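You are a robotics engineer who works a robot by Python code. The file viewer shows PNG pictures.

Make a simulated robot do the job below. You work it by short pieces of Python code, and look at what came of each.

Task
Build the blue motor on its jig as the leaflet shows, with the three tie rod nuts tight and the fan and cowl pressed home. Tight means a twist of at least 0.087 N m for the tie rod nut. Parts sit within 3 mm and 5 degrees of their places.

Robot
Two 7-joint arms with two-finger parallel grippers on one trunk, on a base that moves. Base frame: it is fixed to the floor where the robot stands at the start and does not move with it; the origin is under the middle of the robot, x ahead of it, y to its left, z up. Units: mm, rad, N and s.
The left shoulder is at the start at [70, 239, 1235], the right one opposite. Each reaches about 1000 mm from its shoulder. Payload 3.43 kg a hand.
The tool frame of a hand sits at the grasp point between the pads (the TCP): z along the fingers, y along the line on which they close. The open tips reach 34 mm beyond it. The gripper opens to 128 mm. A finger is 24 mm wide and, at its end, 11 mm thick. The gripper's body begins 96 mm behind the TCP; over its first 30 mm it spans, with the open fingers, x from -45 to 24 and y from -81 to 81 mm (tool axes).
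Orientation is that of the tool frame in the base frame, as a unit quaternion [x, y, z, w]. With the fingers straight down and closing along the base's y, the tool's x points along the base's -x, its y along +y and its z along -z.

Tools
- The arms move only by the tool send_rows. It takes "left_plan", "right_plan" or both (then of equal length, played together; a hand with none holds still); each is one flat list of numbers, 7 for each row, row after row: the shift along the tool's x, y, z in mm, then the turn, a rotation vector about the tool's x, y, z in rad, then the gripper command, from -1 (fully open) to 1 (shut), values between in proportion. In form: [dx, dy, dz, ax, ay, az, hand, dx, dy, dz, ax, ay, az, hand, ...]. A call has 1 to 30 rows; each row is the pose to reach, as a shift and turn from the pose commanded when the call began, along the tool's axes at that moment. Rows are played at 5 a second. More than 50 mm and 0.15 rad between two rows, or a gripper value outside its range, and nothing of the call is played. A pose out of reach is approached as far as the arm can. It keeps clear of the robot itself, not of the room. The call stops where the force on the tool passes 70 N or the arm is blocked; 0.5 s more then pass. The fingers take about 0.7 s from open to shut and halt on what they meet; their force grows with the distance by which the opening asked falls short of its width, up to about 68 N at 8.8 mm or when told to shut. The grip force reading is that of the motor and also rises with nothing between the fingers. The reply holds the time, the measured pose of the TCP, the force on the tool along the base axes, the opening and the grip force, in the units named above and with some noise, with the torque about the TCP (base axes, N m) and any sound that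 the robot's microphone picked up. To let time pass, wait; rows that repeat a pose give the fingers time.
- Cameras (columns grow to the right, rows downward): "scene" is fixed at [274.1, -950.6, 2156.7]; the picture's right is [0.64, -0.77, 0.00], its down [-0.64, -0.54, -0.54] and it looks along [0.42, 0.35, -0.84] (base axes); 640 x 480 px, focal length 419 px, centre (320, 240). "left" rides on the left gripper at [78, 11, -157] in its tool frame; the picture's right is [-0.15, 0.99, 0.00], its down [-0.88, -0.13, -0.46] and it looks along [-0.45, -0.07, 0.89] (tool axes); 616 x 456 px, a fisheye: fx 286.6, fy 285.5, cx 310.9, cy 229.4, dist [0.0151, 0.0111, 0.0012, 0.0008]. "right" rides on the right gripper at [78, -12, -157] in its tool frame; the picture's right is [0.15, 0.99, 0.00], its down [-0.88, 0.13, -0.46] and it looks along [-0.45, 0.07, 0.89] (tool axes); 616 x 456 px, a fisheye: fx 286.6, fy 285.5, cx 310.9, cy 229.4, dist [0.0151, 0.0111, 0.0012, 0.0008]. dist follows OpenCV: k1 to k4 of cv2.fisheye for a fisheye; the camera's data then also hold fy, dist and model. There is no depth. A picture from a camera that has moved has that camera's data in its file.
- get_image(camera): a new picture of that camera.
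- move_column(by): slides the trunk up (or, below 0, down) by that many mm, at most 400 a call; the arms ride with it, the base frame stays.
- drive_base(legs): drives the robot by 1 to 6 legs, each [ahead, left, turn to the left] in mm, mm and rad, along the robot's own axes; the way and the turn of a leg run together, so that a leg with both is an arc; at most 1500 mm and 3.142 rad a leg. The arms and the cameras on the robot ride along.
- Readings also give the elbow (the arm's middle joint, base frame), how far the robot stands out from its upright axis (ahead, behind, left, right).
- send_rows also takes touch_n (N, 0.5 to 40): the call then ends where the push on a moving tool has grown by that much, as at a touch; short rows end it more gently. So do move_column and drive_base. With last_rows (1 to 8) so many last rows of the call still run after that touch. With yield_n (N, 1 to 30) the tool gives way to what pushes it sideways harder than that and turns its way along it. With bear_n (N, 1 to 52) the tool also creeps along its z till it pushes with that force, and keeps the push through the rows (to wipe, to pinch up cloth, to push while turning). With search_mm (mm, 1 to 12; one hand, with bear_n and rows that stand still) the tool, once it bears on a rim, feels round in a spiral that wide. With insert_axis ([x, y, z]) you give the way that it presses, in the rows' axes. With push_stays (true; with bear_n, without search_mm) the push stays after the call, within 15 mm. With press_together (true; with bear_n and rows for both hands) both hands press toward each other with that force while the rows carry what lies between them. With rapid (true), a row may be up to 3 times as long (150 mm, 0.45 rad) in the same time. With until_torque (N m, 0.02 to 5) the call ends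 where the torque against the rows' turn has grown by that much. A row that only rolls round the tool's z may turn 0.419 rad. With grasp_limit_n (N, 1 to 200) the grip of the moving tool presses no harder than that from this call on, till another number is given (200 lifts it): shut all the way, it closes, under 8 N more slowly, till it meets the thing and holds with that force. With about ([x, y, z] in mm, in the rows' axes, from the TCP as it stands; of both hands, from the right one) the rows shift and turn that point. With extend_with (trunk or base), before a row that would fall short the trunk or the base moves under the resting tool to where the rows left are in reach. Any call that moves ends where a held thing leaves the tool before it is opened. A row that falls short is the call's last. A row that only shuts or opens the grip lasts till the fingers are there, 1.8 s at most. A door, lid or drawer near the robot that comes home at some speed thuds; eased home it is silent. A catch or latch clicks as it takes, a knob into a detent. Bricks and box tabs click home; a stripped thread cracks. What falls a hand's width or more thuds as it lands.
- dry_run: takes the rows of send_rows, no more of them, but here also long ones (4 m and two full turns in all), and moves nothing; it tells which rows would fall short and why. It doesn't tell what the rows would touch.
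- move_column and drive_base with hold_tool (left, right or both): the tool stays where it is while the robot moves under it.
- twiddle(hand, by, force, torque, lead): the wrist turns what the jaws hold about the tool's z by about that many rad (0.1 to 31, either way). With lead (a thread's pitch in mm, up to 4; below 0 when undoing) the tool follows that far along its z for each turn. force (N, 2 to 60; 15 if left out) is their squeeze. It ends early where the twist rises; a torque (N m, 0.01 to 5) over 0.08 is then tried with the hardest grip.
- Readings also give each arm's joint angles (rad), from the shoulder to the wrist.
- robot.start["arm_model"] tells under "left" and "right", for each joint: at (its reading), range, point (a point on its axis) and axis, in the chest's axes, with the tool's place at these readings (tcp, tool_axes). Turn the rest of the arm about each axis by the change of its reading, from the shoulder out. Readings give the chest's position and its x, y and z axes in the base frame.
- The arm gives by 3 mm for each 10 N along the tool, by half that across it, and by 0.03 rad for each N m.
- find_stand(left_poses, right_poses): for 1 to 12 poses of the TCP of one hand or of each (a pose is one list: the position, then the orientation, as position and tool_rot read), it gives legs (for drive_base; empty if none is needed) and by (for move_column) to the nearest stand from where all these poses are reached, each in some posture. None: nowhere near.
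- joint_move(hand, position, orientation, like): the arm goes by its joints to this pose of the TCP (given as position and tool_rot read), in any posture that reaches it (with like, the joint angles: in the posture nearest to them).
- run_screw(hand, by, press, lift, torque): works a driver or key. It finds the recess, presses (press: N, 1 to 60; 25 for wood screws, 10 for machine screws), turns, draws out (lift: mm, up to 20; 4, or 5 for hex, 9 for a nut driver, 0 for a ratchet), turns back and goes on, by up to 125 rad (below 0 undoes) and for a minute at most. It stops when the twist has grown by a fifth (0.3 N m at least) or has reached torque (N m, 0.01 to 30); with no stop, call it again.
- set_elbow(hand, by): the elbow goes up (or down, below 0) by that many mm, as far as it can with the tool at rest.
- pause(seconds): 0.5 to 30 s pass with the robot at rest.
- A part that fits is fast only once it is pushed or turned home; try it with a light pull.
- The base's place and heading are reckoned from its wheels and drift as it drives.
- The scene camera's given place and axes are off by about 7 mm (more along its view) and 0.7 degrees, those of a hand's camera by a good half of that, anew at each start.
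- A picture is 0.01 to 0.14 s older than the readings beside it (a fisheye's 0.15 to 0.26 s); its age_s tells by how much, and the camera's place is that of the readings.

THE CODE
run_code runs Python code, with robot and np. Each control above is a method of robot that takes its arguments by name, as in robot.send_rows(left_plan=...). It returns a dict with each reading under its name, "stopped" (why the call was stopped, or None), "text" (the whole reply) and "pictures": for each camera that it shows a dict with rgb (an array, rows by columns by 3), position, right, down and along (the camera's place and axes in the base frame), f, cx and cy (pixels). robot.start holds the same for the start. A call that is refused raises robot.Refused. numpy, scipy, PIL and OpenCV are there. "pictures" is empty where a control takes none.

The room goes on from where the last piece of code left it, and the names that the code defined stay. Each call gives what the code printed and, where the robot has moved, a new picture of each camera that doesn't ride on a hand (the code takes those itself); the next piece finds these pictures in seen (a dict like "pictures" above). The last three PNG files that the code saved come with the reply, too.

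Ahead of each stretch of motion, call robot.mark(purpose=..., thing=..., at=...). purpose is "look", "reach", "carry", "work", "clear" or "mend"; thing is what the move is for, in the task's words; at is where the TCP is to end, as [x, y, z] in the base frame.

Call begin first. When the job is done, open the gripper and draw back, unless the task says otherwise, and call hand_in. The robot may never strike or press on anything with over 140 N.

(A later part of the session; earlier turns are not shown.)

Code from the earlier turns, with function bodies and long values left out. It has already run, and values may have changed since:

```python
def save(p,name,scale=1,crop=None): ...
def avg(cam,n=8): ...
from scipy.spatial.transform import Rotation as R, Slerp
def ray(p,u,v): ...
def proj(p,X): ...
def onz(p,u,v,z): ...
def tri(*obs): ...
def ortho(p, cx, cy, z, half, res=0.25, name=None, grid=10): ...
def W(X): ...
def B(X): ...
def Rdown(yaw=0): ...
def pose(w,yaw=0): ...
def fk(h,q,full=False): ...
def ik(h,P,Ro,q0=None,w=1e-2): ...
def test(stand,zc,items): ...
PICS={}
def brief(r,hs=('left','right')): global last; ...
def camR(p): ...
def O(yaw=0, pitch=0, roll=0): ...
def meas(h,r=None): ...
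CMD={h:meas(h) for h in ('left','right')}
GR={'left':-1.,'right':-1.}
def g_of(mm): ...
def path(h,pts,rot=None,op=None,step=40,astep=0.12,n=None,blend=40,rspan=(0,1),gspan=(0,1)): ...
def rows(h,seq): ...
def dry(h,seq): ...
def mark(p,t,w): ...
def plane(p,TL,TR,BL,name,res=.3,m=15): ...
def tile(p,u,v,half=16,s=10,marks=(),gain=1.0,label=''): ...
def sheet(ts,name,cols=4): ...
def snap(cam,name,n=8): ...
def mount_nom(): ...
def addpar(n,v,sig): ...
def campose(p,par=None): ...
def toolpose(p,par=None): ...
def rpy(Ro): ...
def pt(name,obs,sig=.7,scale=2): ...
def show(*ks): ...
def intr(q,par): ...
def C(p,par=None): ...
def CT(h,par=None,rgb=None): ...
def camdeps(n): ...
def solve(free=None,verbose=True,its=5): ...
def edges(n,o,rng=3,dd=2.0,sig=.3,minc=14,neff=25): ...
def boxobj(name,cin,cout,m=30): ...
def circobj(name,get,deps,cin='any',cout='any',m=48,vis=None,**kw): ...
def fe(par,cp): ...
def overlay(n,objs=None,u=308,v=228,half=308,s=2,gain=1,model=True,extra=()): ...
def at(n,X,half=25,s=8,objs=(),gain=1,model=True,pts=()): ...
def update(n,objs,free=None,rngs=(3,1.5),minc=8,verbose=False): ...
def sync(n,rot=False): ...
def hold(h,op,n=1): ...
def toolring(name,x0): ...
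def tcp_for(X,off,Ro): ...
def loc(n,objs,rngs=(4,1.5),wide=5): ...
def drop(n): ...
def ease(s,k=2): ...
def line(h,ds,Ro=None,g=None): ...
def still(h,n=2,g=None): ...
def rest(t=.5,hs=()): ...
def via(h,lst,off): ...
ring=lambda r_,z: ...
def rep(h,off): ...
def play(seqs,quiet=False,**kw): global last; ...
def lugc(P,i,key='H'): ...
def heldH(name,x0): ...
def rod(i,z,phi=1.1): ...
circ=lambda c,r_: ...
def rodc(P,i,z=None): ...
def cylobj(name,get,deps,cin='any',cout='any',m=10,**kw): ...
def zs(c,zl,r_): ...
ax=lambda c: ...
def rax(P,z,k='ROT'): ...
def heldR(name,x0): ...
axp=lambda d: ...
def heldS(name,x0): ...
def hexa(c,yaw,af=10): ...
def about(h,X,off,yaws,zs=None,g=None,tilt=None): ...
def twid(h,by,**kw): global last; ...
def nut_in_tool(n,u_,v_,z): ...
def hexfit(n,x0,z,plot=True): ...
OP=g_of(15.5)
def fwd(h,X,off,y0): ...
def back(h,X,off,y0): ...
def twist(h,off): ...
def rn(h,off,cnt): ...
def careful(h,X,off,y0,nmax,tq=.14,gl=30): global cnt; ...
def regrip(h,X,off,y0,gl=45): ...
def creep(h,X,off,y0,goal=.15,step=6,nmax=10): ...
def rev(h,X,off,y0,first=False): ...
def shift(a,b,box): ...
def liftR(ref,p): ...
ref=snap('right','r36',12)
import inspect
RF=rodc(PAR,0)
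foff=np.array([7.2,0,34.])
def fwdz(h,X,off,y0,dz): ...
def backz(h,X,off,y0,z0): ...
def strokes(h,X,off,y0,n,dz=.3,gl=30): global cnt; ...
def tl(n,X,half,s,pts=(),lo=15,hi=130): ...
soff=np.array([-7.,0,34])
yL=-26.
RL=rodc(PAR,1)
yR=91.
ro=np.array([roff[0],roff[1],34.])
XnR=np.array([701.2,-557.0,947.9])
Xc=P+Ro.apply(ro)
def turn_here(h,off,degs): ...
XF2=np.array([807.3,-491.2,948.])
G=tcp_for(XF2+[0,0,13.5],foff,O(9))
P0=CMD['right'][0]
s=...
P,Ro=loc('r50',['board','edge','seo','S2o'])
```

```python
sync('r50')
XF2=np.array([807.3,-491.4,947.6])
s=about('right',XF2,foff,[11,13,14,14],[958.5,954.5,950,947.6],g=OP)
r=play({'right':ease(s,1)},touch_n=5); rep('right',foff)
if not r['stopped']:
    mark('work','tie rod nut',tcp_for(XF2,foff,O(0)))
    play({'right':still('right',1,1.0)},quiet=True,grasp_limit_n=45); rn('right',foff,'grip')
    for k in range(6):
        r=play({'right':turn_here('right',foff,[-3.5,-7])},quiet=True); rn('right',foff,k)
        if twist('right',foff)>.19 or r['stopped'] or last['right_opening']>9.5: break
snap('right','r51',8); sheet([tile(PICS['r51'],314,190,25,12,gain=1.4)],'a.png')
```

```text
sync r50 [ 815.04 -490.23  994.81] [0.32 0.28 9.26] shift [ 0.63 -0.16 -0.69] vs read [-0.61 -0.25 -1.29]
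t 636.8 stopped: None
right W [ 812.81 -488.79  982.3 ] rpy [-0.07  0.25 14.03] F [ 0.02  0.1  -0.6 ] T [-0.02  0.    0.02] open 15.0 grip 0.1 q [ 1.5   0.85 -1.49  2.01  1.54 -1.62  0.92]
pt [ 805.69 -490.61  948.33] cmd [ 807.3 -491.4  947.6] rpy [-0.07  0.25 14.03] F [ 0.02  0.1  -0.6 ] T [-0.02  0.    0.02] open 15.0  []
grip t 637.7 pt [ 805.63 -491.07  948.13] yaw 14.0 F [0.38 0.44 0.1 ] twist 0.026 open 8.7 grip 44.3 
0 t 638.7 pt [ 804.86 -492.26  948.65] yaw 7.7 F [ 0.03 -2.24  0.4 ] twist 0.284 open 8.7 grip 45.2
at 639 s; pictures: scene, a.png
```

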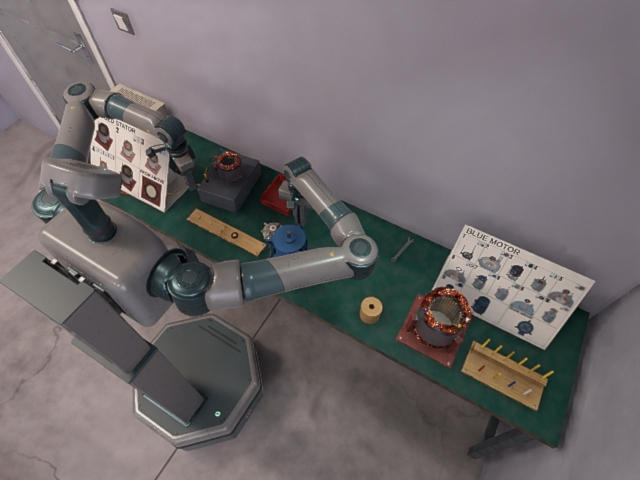

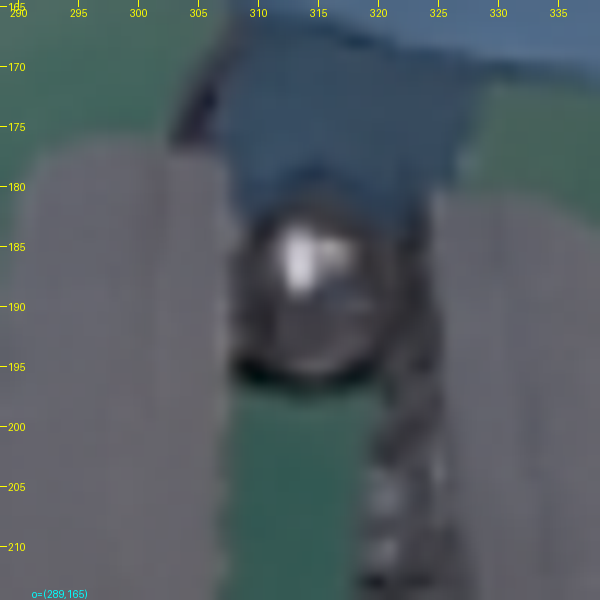

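```python
P0=CMD['right'][0]; GR['right']=OP
sR=still('right',1,OP)+path('right',[P0+[0,0,30],[770,-720,1035]],O(0),op=128,blend=14,step=36,gspan=(.35,1))
XnL=np.array([697.8,-430.5,948.0]); G=tcp_for(XnL+[0,0,13.5],soff,O(yL))
sL=still('left',2)+ease(path('left',[G+[0,0,18],G],O(yL),blend=25,step=36))
for i in range(len(sL)): print(sL[i][0],sR[min(i,len(sR)-1)][0])
n=len(sL); sR2=sR+[sR[-1]]*(n-len(sR))
t=robot.dry_run(left_plan=rows('left',sL),right_plan=rows('right',sR2))['text']; print(t)
if 'short' not in t:
    mark('reach','tie rod nut',tcp_for(XnL,soff,O(yL)))
    play({'left':sL,'right':sR2}); rest(.5)
    snap('left','l59',8); P,Ro=loc('l59',['board','edge','plate','seo','S2o']); print(P+Ro.apply(soff))
    sheet([at('l59',RL,25,14,pts=[circ(RL,3),hexa([RL[0],RL[1],950],yL)],gain=1.4)],'a.png',2)
```

```text
[ 720.  -75. 1020.] [ 814.45 -490.52  981.6 ]
[ 720.  -75. 1020.] [ 814.45 -490.52  992.44]
[ 719.11  -85.99 1019.8 ] [ 813.04 -497.78 1011.31]
[ 717.34 -107.97 1019.39] [ 806.93 -529.35 1015.56]
[ 714.67 -140.93 1018.78] [ 800.77 -561.13 1018.8 ]
[ 712.01 -173.9  1018.18] [ 794.62 -592.9  1022.04]
[ 709.34 -206.86 1017.57] [ 788.46 -624.68 1025.28]
[ 706.68 -239.83 1016.96] [ 782.31 -656.45 1028.52]
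[ 704.01 -272.79 1016.35] [ 776.15 -688.23 1031.76]
[ 701.35 -305.76 1015.74] [ 772.05 -709.41 1033.92]
[ 698.68 -338.72 1015.14] [ 770. -720. 1035.]
[ 696.02 -371.69 1014.53] [ 770. -720. 1035.]
[ 693.35 -404.65 1013.85] [ 770. -720. 1035.]
[ 691.76 -424.38 1005.9 ] [ 770. -720. 1035.]
[ 691.52 -427.32  995.88] [ 770. -720. 1035.]
[ 691.51 -427.4   995.62] [ 770. -720. 1035.]
[ 691.51 -427.43  995.5 ] [ 770. -720. 1035.]
every row is in reach
t 643.4 stopped: None
left W [ 693.81 -428.55  995.4 ] rpy [  0.     0.   -25.84] F [ 0.26 -0.25  0.  ] T [0.03 0.04 0.01] open 15.0 grip 0.0 q [ 1.6  -0.14 -1.59  1.73 -1.54  1.54 -1.73]
right W [ 770.45 -719.46 1034.9 ] rpy [-0.32  0.26  0.24] F [0.33 0.15 0.1 ] T [-0.    0.03  0.01] open 128.1 grip 0.0 q [ 1.54  1.32 -1.41  1.95  1.61 -1.71  0.64]
t 643.9 stopped: None
l59 {'board': 54, 'edge': 175, 'plate': 5, 'seo': 25, 'S2o': 12}
l59 by picture [ 694.19 -426.8   995.3 ] [ -0.16   0.15 -25.84] age 0.226
[ 700.37 -429.9   961.28]
at 644 s; pictures: scene, a.png
```

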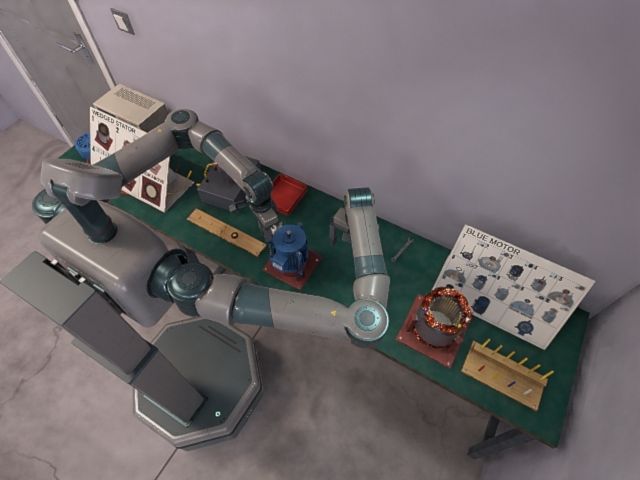

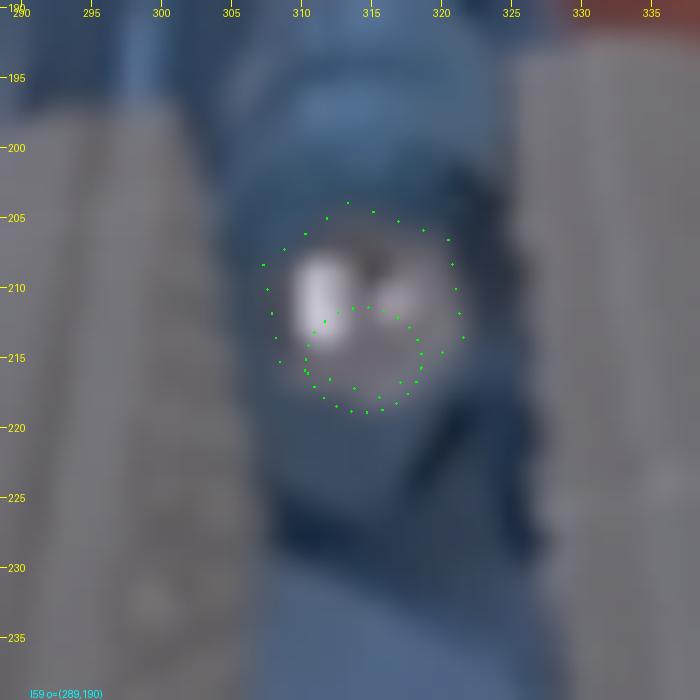

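```python
sync('l59')
XnL=np.array([697.8,-430.2,948.0])
s=about('left',XnL,soff,[yL]*5,[960,957.5,954,950,948.0],g=OP)
r=play({'left':ease(s,1)},touch_n=5); rep('left',soff)
if not r['stopped']:
    mark('work','tie rod nut',tcp_for(XnL,soff,O(yL-10)))
    play({'left':still('left',1,1.0)},quiet=True,grasp_limit_n=45); rn('left',soff,'grip')
    for k in range(8):
        r=play({'left':turn_here('left',soff,[-3.5,-7])},quiet=True); rn('left',soff,k)
        if twist('left',soff)>.19 or r['stopped'] or last['left_opening']>9.6: break
snap('left','l60',8); snap('right','r52',8); print(liftR(ref,PICS['r52']))
sheet([tile(PICS['l60'],315,218,25,12,gain=1.4),at('r52',[735.5,-492.4,945],75,4,gain=1.2)],'a.png')
```

```text
sync l59 [ 694.19 -426.8   995.3 ] [ -0.16   0.15 -25.84] shift [ 2.68  0.63 -0.2 ] vs read [0.44 1.53 0.2 ]
t 645.5 stopped: None
left W [ 691.46 -429.26  982.7 ] rpy [  0.     0.   -25.84] F [ 0.79 -0.13  0.  ] T [-0.01 -0.01 -0.01] open 15.0 grip 0.0 q [ 1.59 -0.14 -1.62  1.74 -1.56  1.52 -1.72]
pt [ 697.76 -432.31  948.7 ] cmd [ 697.8 -430.2  948. ] rpy [  0.     0.   -25.84] F [ 0.79 -0.13  0.  ] T [-0.01 -0.01 -0.01] open 15.0  []
grip t 646.2 pt [ 696.71 -430.84  946.76] yaw -25.7 F [1.32 1.8  0.9 ] twist 0.092 open 9.3 grip 46.3 
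0 t 647.2 pt [ 696.67 -430.94  947.47] yaw -32.4 F [0.24 1.99 0.  ] twist 0.238 open 9.3 grip 46.4 
[ 0.6 -0.5]
at 647 s; pictures: scene, a.png
```

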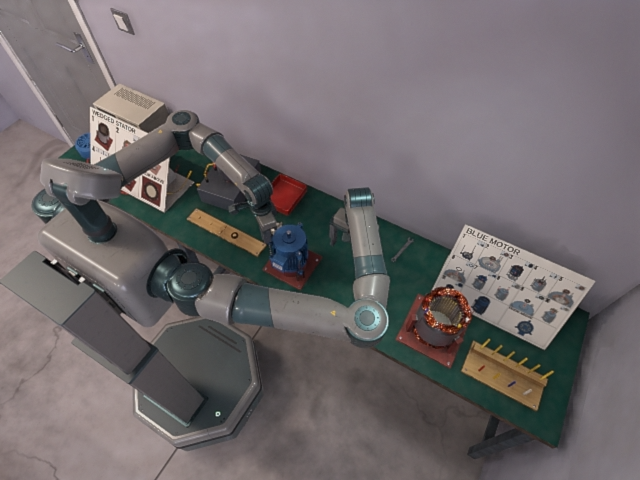

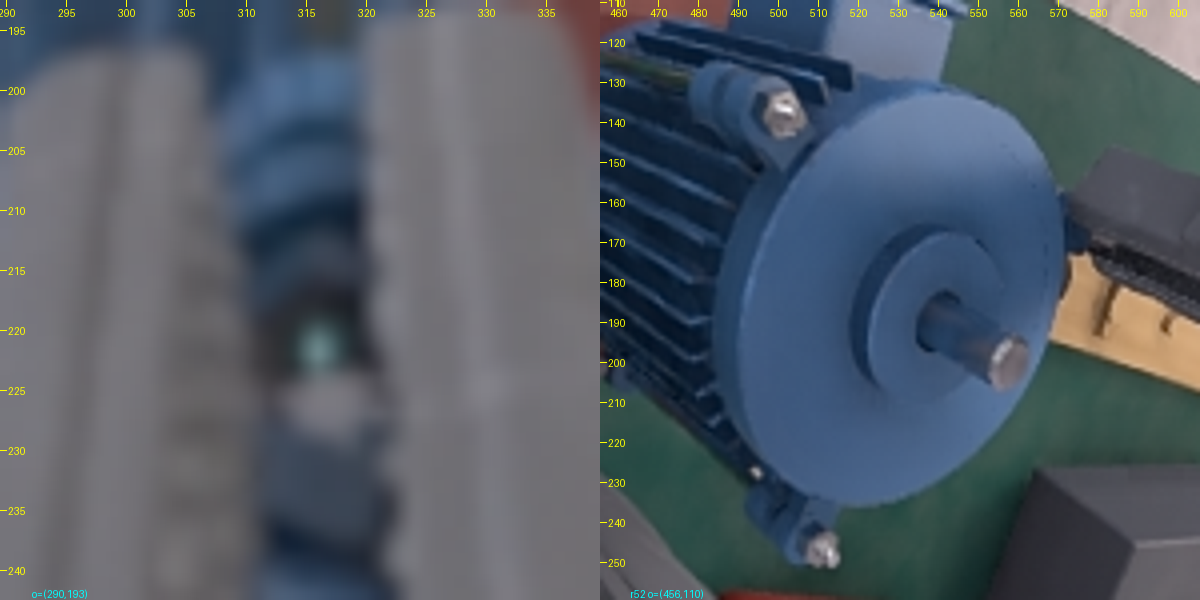

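```python
SE=np.array([725.35,-227.38,774.3])
ts=[at(n,SE,28,8,pts=[circ(SE,14.65),circ(SE,7.5)],gain=1.6) for n in('r43','r44','l46','l48')]
FA=np.array([833,-345,785.])
ts+=[at(n,FA,56,4,gain=1.0) for n in('l49','r50','l57','l59')]
sheet(ts,'a.png',4)
print([ (n,C(n)['position'].round(),proj(C(n),FA).round()) for n in PICS if PICS[n]['cam']!='scene' and n in('l22','l23','l26','l28','r1','r14','l49','r50','l57','l59','l60')])
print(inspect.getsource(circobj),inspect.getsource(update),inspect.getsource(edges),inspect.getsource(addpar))
```

```text
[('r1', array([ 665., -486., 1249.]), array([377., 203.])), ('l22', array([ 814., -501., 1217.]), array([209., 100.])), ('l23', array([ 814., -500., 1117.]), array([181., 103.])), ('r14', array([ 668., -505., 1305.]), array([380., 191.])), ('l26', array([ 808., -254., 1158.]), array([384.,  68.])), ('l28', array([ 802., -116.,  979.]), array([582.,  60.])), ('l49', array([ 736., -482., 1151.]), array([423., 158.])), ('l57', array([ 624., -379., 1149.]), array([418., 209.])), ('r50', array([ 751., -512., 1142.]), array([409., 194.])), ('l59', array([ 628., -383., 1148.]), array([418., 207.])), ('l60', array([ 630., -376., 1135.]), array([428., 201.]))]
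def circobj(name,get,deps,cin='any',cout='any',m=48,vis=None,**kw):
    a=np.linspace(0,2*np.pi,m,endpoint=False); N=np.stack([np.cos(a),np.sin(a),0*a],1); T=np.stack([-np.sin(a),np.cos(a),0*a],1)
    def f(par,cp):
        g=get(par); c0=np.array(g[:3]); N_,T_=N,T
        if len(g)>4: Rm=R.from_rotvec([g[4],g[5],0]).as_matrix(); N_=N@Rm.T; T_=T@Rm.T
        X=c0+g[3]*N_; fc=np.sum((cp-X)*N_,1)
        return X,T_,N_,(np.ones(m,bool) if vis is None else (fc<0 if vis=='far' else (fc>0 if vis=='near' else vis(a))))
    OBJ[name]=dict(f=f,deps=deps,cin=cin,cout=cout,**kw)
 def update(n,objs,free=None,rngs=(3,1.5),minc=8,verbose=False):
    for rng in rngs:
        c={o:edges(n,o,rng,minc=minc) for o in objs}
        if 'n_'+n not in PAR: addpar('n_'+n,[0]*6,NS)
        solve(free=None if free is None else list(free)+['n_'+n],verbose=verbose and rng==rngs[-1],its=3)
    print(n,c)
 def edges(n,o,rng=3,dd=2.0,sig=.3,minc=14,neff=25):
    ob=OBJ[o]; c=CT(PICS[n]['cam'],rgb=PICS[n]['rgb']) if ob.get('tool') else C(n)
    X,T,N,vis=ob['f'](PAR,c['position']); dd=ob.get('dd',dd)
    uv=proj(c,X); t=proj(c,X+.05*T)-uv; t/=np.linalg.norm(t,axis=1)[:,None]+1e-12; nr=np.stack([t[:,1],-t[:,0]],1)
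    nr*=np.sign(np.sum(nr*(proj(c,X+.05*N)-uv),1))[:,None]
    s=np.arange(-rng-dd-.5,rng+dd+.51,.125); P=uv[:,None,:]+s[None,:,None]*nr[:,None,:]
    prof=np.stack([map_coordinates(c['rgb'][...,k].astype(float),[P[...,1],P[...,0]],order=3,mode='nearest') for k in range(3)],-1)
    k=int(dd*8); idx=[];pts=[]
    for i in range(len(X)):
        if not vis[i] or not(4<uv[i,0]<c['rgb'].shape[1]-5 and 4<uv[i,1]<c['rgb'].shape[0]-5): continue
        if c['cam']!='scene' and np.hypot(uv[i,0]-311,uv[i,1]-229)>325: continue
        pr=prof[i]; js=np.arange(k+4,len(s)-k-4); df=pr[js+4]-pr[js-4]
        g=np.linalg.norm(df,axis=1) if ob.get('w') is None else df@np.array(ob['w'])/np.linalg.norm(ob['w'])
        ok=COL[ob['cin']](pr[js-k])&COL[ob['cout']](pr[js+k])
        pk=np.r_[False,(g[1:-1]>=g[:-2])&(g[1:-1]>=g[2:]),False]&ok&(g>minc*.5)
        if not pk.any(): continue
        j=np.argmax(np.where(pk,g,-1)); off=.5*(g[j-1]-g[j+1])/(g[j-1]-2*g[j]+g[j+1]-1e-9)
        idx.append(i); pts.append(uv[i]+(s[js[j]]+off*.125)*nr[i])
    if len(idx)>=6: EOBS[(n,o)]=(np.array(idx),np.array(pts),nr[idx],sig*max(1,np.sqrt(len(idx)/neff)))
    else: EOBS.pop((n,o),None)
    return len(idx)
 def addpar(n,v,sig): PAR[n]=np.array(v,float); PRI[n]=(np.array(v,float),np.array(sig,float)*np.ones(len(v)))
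at 647 s; pictures: a.png
```

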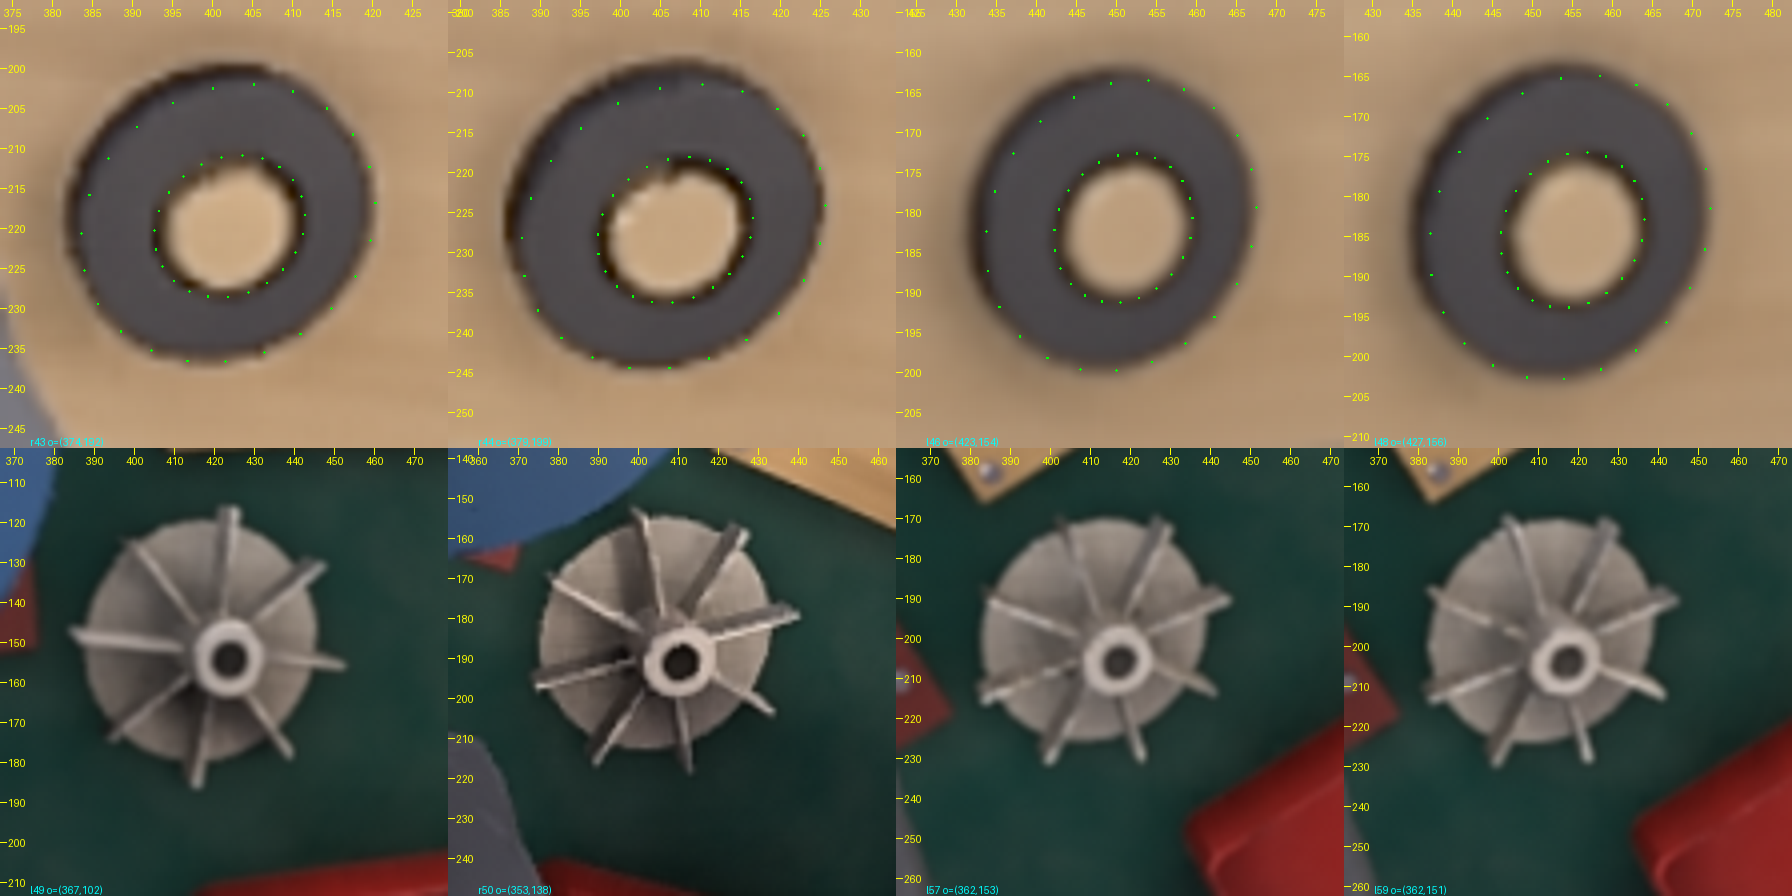

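```python
X,e=tri((C('l49'),423.8,154),(C('r50'),410.2,190.6),(C('l57'),417,205.7),(C('l59'),416.7,203.8)); print(X,e)
FH=X
ts=[at(n,FH-[0,0,10],56,4,gain=1.0,pts=[circ(FH,12.5)]) for n in('l22','l23','l26','l28','l46','r43','r1','r14')]
sheet(ts,'a.png',4)
cands=[]
for n,p in PICS.items():
    if p['cam']=='scene': continue
    try:
        c=C(n); uv=proj(c,FH); d=FH-c['position']
        if 20<uv[0]<600 and 20<uv[1]<300 and d@c['along']>0: cands.append((n,int(np.linalg.norm(d)),int(np.degrees(np.arcsin(-d[2]/np.linalg.norm(d)))),int(np.degrees(np.arctan2(d[1],d[0])))))
    except Exception as ex: pass
print(cands)
```

```text
[ 828.03 -344.18  785.  ] [0.53 0.45 0.37 0.09]
[('r1', 512, 65, 41), ('l1', 571, 66, -89), ('r3', 700, 40, 68), ('l2', 451, 36, -59), ('l0', 696, 48, -55), ('l5', 335, 48, 37), ('r4', 701, 40, 68), ('l6', 317, 45, 39), ('t', 368, 70, 0), ('l7', 317, 45, 39), ('l8', 315, 45, 38), ('l9', 314, 45, 38), ('l10', 310, 46, 38), ('l11', 315, 46, 40), ('l12', 312, 47, 40), ('r5', 700, 40, 68), ('l13', 314, 45, 38), ('l14', 314, 45, 38), ('l15', 315, 46, 39), ('r6', 700, 40, 68), ('t2', 568, 44, 71), ('l16', 315, 45, 38), ('r7', 700, 40, 68), ('l17', 354, 51, 38), ('r8', 700, 40, 68), ('l22', 459, 69, 84), ('r9', 701, 40, 69), ('l23', 366, 64, 84), ('r10', 701, 40, 69), ('l24', 328, 61, 83), ('r11', 701, 40, 69), ('l25', 413, 67, 84), ('r12', 656, 34, 69), ('r13', 632, 30, 70), ('r14', 567, 66, 45), ('l26', 384, 76, -77), ('r15', 468, 61, 44), ('l27', 383, 76, -77), ('l28', 300, 40, -83), ('r16', 564, 43, 71), ('l29', 426, 68, 85), ('r17', 564, 43, 71), ('l30', 255, 48, -81), ('r18', 564, 43, 71), ('l31', 243, 45, -81), ('l32', 387, 65, 85), ('r19', 564, 43, 71), ('l33', 387, 65, 84), ('l34', 438, 68, 84), ('r20', 564, 43, 71), ('l35', 401, 78, -76), ('r23',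 448, 56, 61), ('l36', 401, 78, -75), ('r24', 428, 55, 60), ('l37', 400, 78, -76), ('r25', 413, 54, 60), ('l38', 401, 78, -75), ('l39', 198, 68, -71), ('r26', 568, 44, 71), ('l40', 187, 67, -72), ('l41', 381, 73, 62), ('r27', 569, 44, 71), ('l42', 370, 73, 62), ('l43', 400, 61, 58), ('l44', 401, 61, 58), ('r28', 568, 44, 71), ('l45', 389, 65, 4), ('r29', 568, 44, 71), ('r30', 568, 44, 71), ('r31', 568, 44, 71), ('r32', 568, 44, 71), ('r33', 568, 44, 71), ('r34', 568, 44, 71), ('r35', 568, 44, 71), ('r36', 568, 44, 71), ('r37', 568, 44, 71), ('l49', 402, 65, 56), ('r38', 568, 44, 71), ('l50', 390, 64, 56), ('r39', 568, 44, 71), ('r40', 568, 44, 71), ('l51', 373, 69, 52), ('r41', 568, 44, 71), ('l52', 373, 69, 52), ('l53', 372, 69, 52), ('l54', 372, 69, 52), ('l55', 372, 69, 52), ('l56', 392, 63, 57), ('l57', 418, 60, 9), ('l58', 373, 70, 1), ('r42', 569, 44, 71), ('r45', 477, 49, 67), ('r46', 465, 48, 67), ('r47', 470, 47, 53), ('r48', 474, 47, 54), ('r50', 402, 62, 65), ('r51', 391, 61, 64), ('l59', 416, 60, 10), ('l60', 403, 60, 9), ('r52', 567, 44, 71)]
at 647 s; pictures: a.png
```

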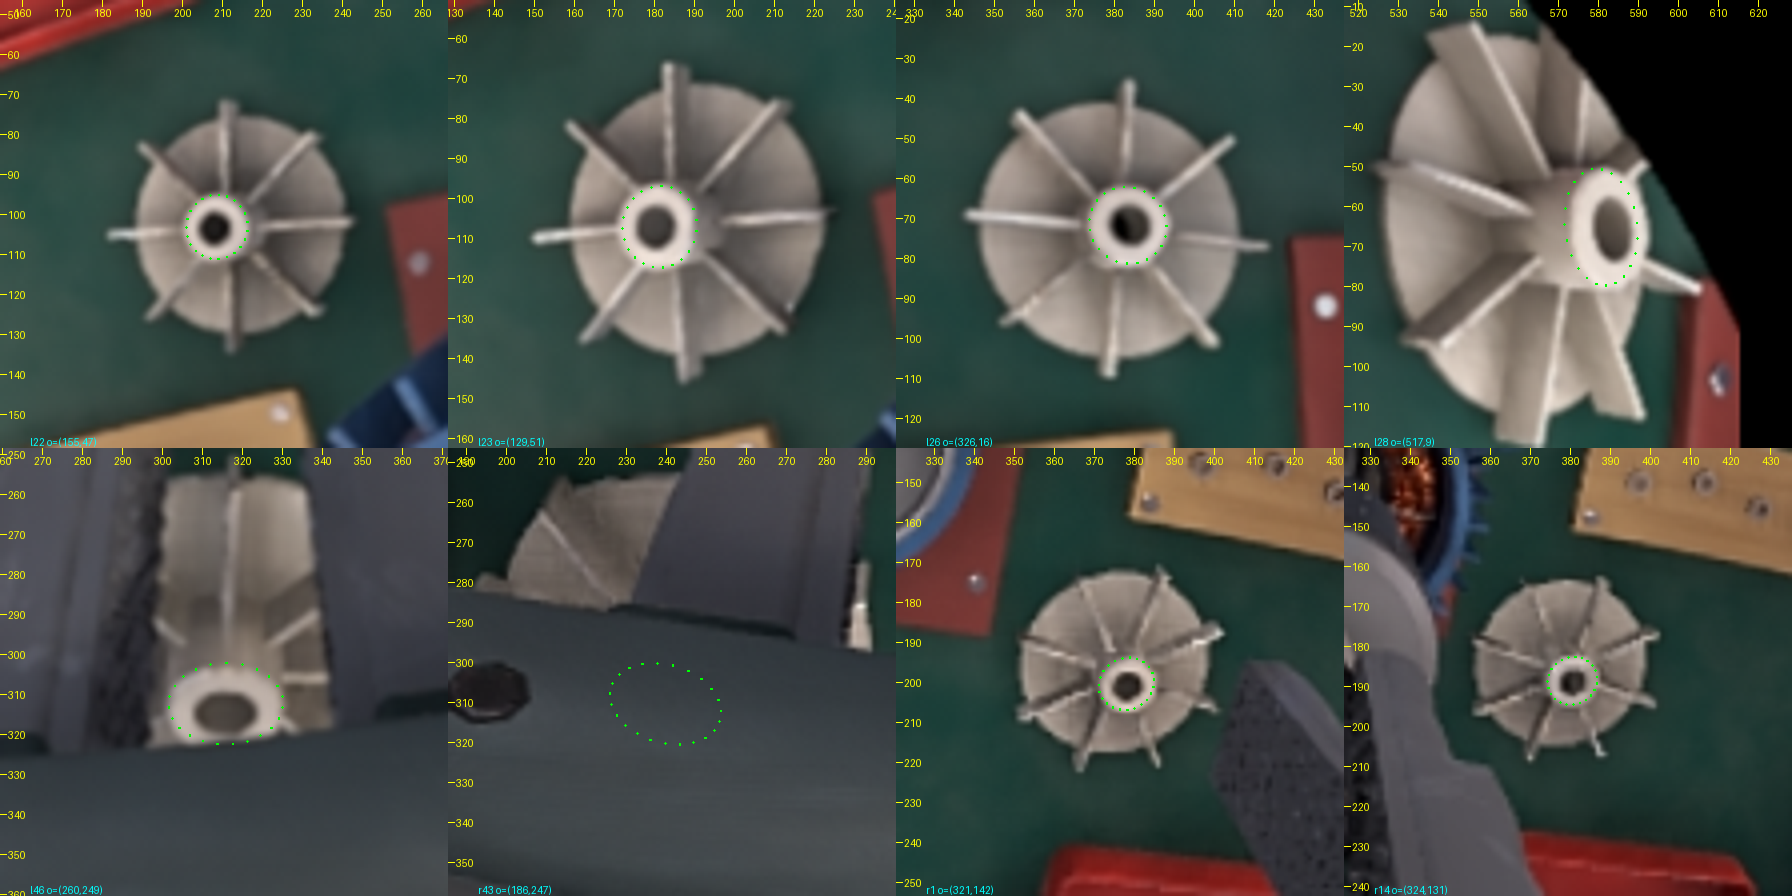

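```python
X,e=tri((C('l49'),423.8,154),(C('r50'),410.2,190.6),(C('l57'),417,205.7),(C('l59'),416.7,203.8),(C('l26'),383.8,71.7),(C('l28'),583.5,65.5),(C('l46'),315.7,314.2),(C('l23'),180.4,107.2),(C('l22'),208,103.5)); print(X,e)
FH=X
def blades(c,z,a0,r0=13,r1=49):
    return np.array([[c[0]+r*np.cos(a),c[1]+r*np.sin(a),z] for a in np.radians(a0+45*np.arange(8)) for r in np.linspace(r0,r1,6)])
ts=[at(n,FH-[0,0,10],70,4,gain=1.0,pts=[circ(FH,13),circ(FH,6.3),circ([FH[0],FH[1],759.5],43),blades(FH,774,0)]) for n in('l30','l31','l39','l40','l28','r50')]
sheet(ts,'a.png',3)
AXs=np.array([735.5,-492.4,987])
ts=[at(n,AXs-[0,0,15],30,9,gain=1.3,pts=[circ(AXs,7.5),circ([735.5,-492.4,960],7.5),circ([735.5,-492.4,960],23)]) for n in('r42','l49','r50')]
sheet(ts,'b.png',3)
```

```text
[ 827.76 -344.38  786.8 ] [0.72 1.01 0.39 0.57 0.43 0.72 0.18 0.74 0.61]
at 647 s; pictures: a.png, b.png
```

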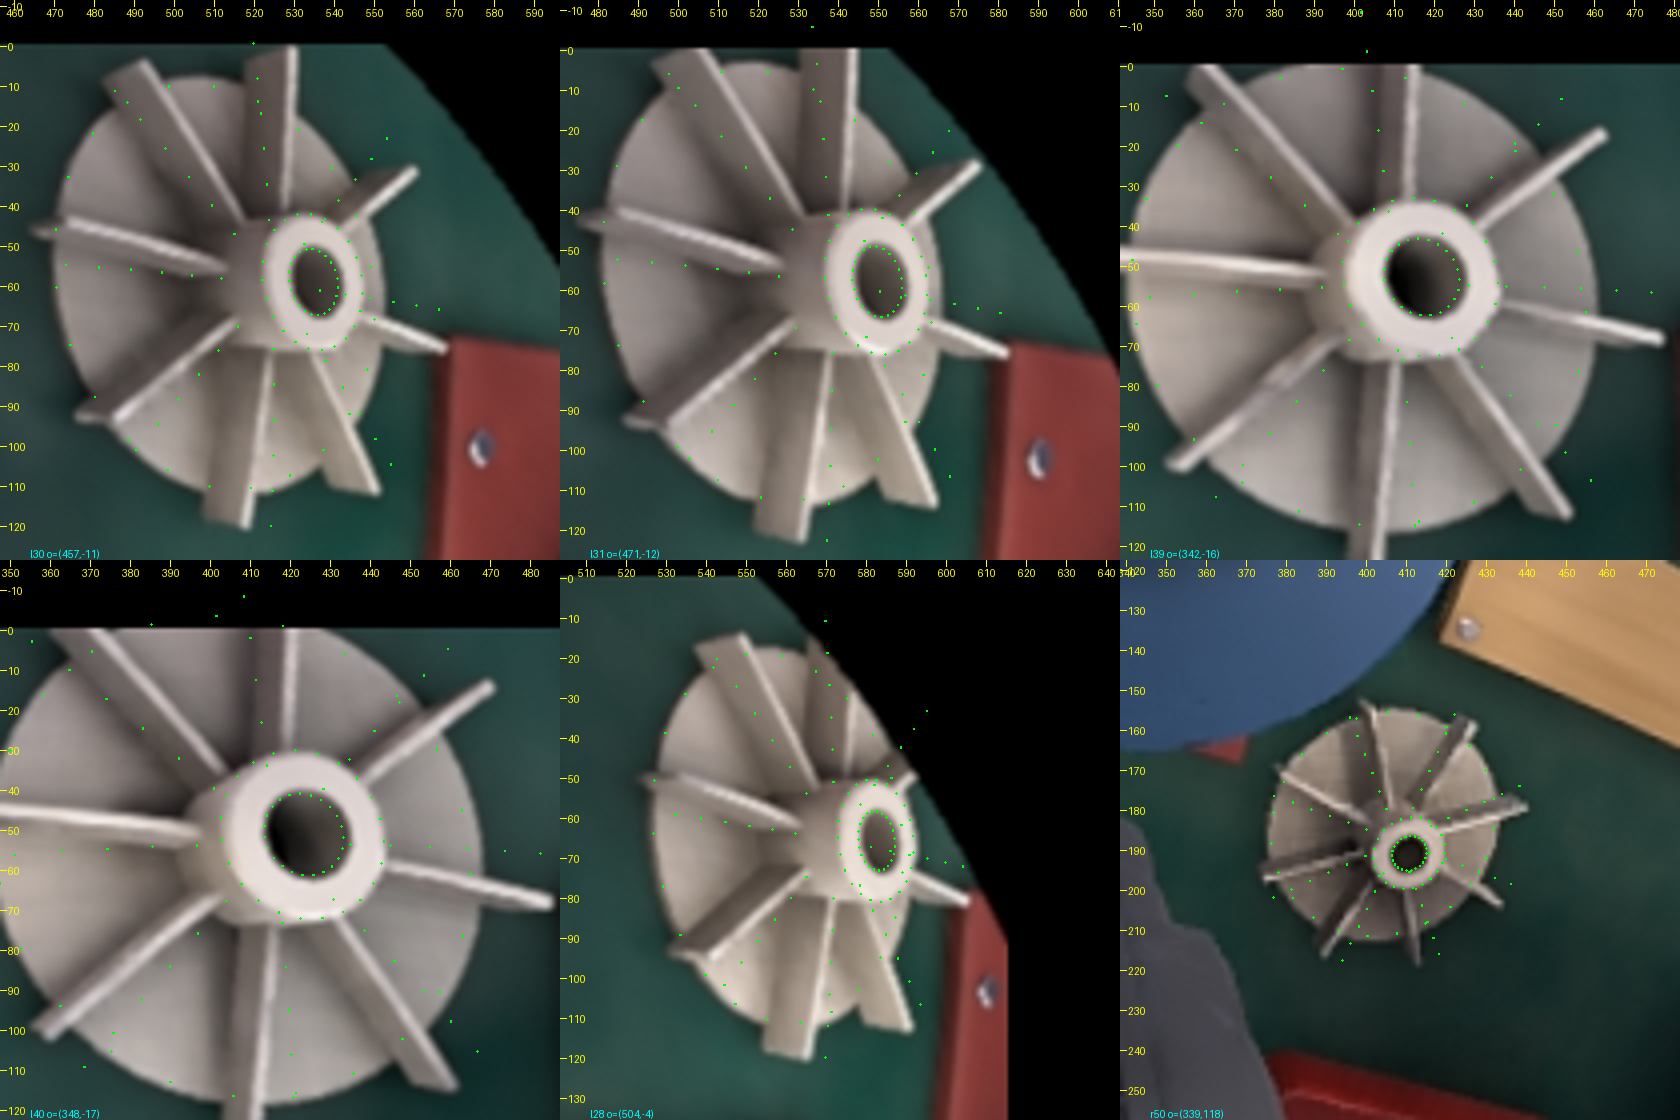

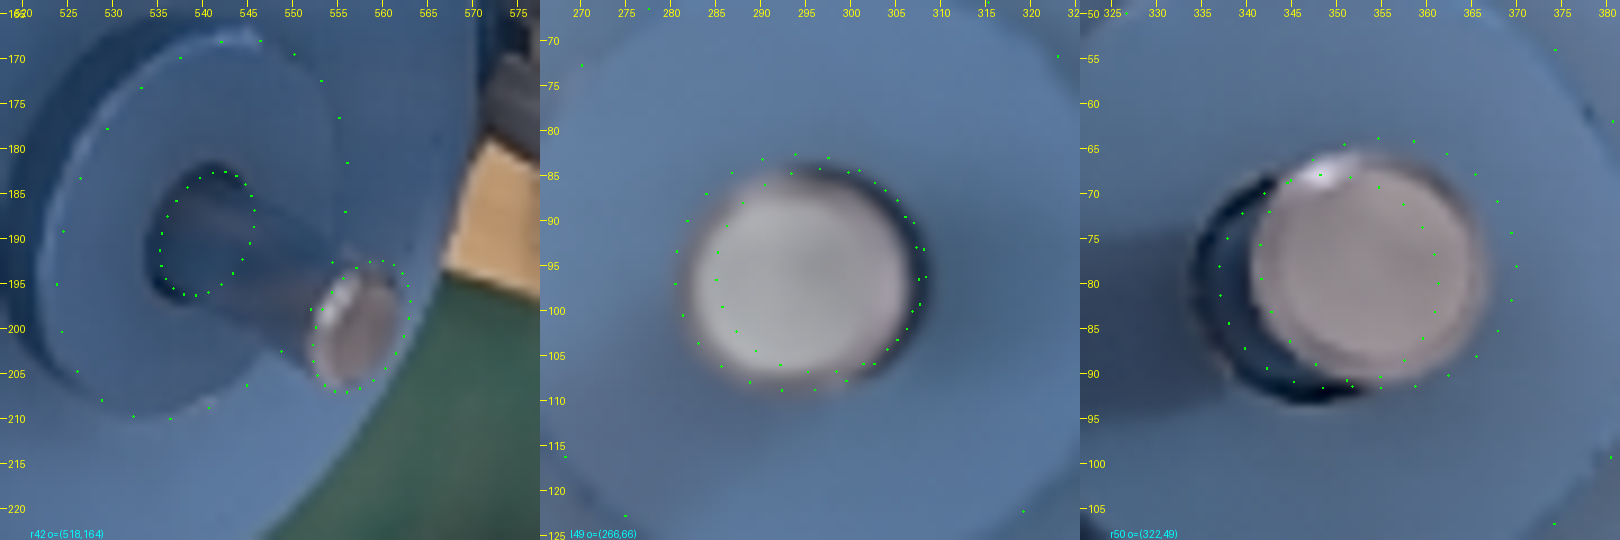

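```python
P0=CMD['left'][0]; GR['left']=OP
G=np.array([SE[0],SE[1],819.])
mark('reach','seal ring',[SE[0],SE[1],805])
s=still('left',1,OP)+path('left',[P0+[0,0,28],[715,-300,1005],[G[0],G[1],930],G],O(0),op=44,blend=[13,50,50],step=40,rspan=(.1,.8),gspan=(.2,1))
dry('left',s)
play({'left':ease(s)}); rest(.5)
snap('left','l61',8); P,Ro=loc('l61',['board','edge','plate','seo']); print('seal in tool',Ro.inv().apply(SE-P))
sheet([at('l61',SE,45,8,pts=[circ(SE,14.65),circ(SE,7.5)],gain=1.4)],'a.png',2)
```

```text
every row is in reach
t 650.4 stopped: None
left W [ 724.07 -227.98  817.7 ] rpy [0.24 0.09 0.13] F [-0.15 -0.28 -0.7 ] T [-0.03 -0.02 -0.02] open 44.1 grip 0.1 q [ 1.35  0.32 -1.82  1.99 -1.89  1.38 -1.42]
t 650.9 stopped: None
l61 {'board': 80, 'edge': 77, 'plate': 20, 'seo': 27}
l61 by picture [ 723.43 -228.55  817.7 ] [0.14 0.06 0.11] age 0.226
seal in tool [-1.96  1.05 43.4 ]
at 651 s; pictures: scene, a.png
```

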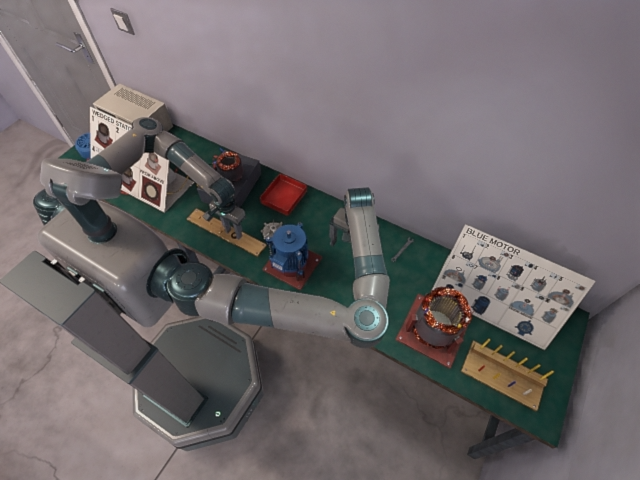

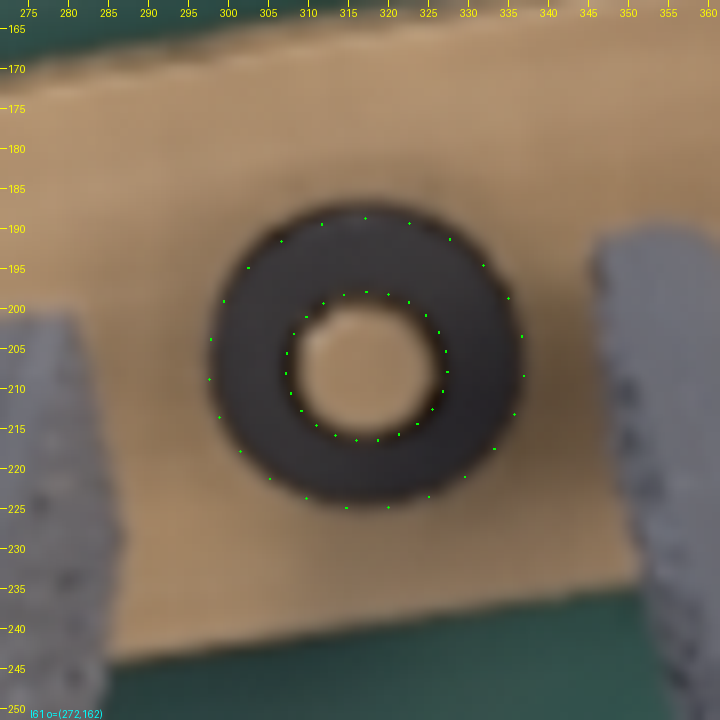

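```python
sync('l61')
G=np.array([SE[0],SE[1]-.1,804.7]); g=GR['left']; T0=O(0)
s=[(np.r_[G[:2],813.],T0,g),(np.r_[G[:2],807.5],T0,g),(G,T0,g)]
r=play({'left':ease(s,1)},touch_n=6); rep('left',[0,0,34])
if not r['stopped']:
    play({'left':still('left',2,1.0)},grasp_limit_n=15); rep('left',[0,0,34])
snap('left','l62',8); P,Ro=loc('l62',['board','edge','plate']); nt=Ro.inv().apply(SE-P); print('seal in tool',nt)
sheet([at('l62',SE,35,10,pts=[circ(SE,14.65),circ(SE,7.5)],gain=1.4)],'a.png',2)
```

```text
sync l61 [ 723.43 -228.55  817.7 ] [0.14 0.06 0.11] shift [-1.92 -1.17 -1.3 ] vs read [-0.44 -0.6   0.1 ]
t 652.2 stopped: None
left W [ 726.41 -227.97  805.8 ] rpy [0.24 0.09 0.13] F [0.41 0.03 0.8 ] T [0.04 0.   0.03] open 44.1 grip 0.1 q [ 1.34  0.32 -1.83  1.97 -1.91  1.36 -1.43]
pt [ 726.35 -227.83  771.8 ] cmd [ 725.35 -227.48  770.7 ] rpy [0.24 0.09 0.13] F [0.41 0.03 0.8 ] T [0.04 0.   0.03] open 44.1  []
t 653.8 stopped: None
left W [ 726.89 -227.55  805.3 ] rpy [0.12 0.1  0.13] F [ 0.39 -0.68  0.8 ] T [-0.02 -0.03  0.  ] open 29.1 grip 18.3 q [ 1.34  0.32 -1.83  1.97 -1.91  1.36 -1.43]
pt [ 726.82 -227.47  771.3 ] cmd [ 725.35 -227.48  770.7 ] rpy [0.12 0.1  0.13] F [-0.02  0.12  0.13] T [-0.02 -0.03  0.  ] open 29.1  []
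l62 {'board': 80, 'edge': 68, 'plate': 20}
l62 by picture [ 725.98 -227.28  805.28] [0.11 0.07 0.11] age 0.233
seal in tool [ 0.59 -0.16 30.98]
at 654 s; pictures: scene, a.png
```

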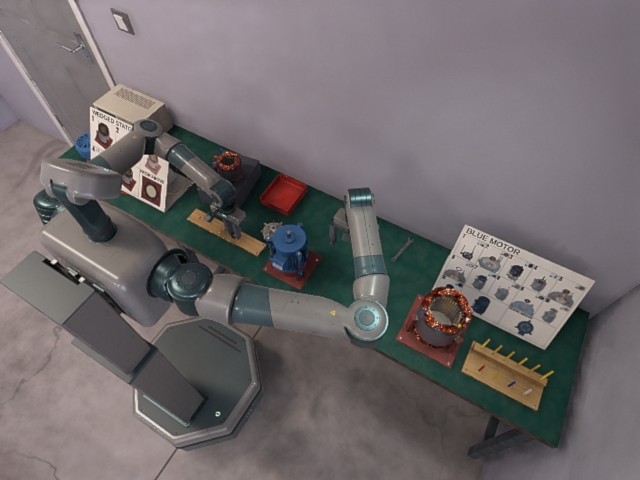

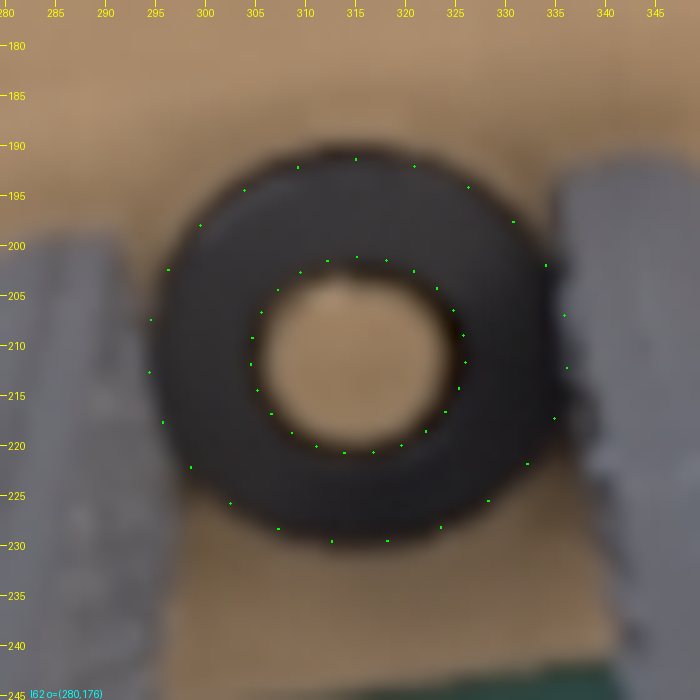

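```python
sync('l62')
seoff=np.array([.4,-.2,36.3]); SH=np.array([735.8,-492.7,987.])
G=tcp_for([SH[0],SH[1],993.],seoff,T0); P0=CMD['left'][0]
mark('carry','seal ring',tcp_for([SH[0],SH[1],960.],seoff,T0))
s=line('left',[[0,0,5]]); CMD_=CMD['left']; CMD['left']=(s[-1][0],T0)
s+=path('left',[P0+[0,0,120],[730,-350,1050],[G[0],G[1],1050],G],T0,blend=[50,60,18],step=42); CMD['left']=CMD_
play({'left':ease(s)}); rest(.6)
snap('left','l63',8); snap('right','r53',8); P,Ro=loc('l63',['board','edge','plate','S2o']); print('seal bottom',P+Ro.apply(seoff),SH)
loc('r53',['board','edge','plate','S2o']); Sb=P+Ro.apply(seoff)
sheet([at('l63',SH,35,10,pts=[circ(SH,7),circ(Sb+[0,0,5.3],14.65)],gain=1.4),at('r53',SH,35,10,pts=[circ(SH,7),circ(Sb+[0,0,5.3],14.65)],gain=1.4)],'a.png',2); sheet([at('l63',SH,120,4,objs=['S2o','plate','board'],pts=[circ([735.5,-492.4,960],23)])],'b.png')
```

```text
sync l62 [ 725.98 -227.28  805.28] [0.11 0.07 0.11] shift [0.63 0.2  0.58] vs read [-0.91  0.27 -0.02]
t 657.2 stopped: None
left W [ 737.82 -493.21 1030.2 ] rpy [0.12 0.1  0.13] F [-0.2   0.64 -0.4 ] T [0.03 0.01 0.06] open 29.1 grip 17.9 q [ 1.66 -0.28 -1.56  1.41 -1.49  1.57 -1.46]
t 657.8 stopped: None
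l63 {'board': 54, 'edge': 168, 'plate': 15, 'S2o': 28}
l63 by picture [ 738.5  -493.15 1028.36] [0.01 0.2  0.12] age 0.25
seal bottom [ 737.97 -493.35  992.06] [ 735.8 -492.7  987. ]
r53 {'board': 4, 'edge': 152, 'plate': 21, 'S2o': 26}
r53 by picture [ 769.62 -719.45 1034.26] [-0.31  0.43  0.11] age 0.255
at 658 s; pictures: scene, a.png, b.png
```

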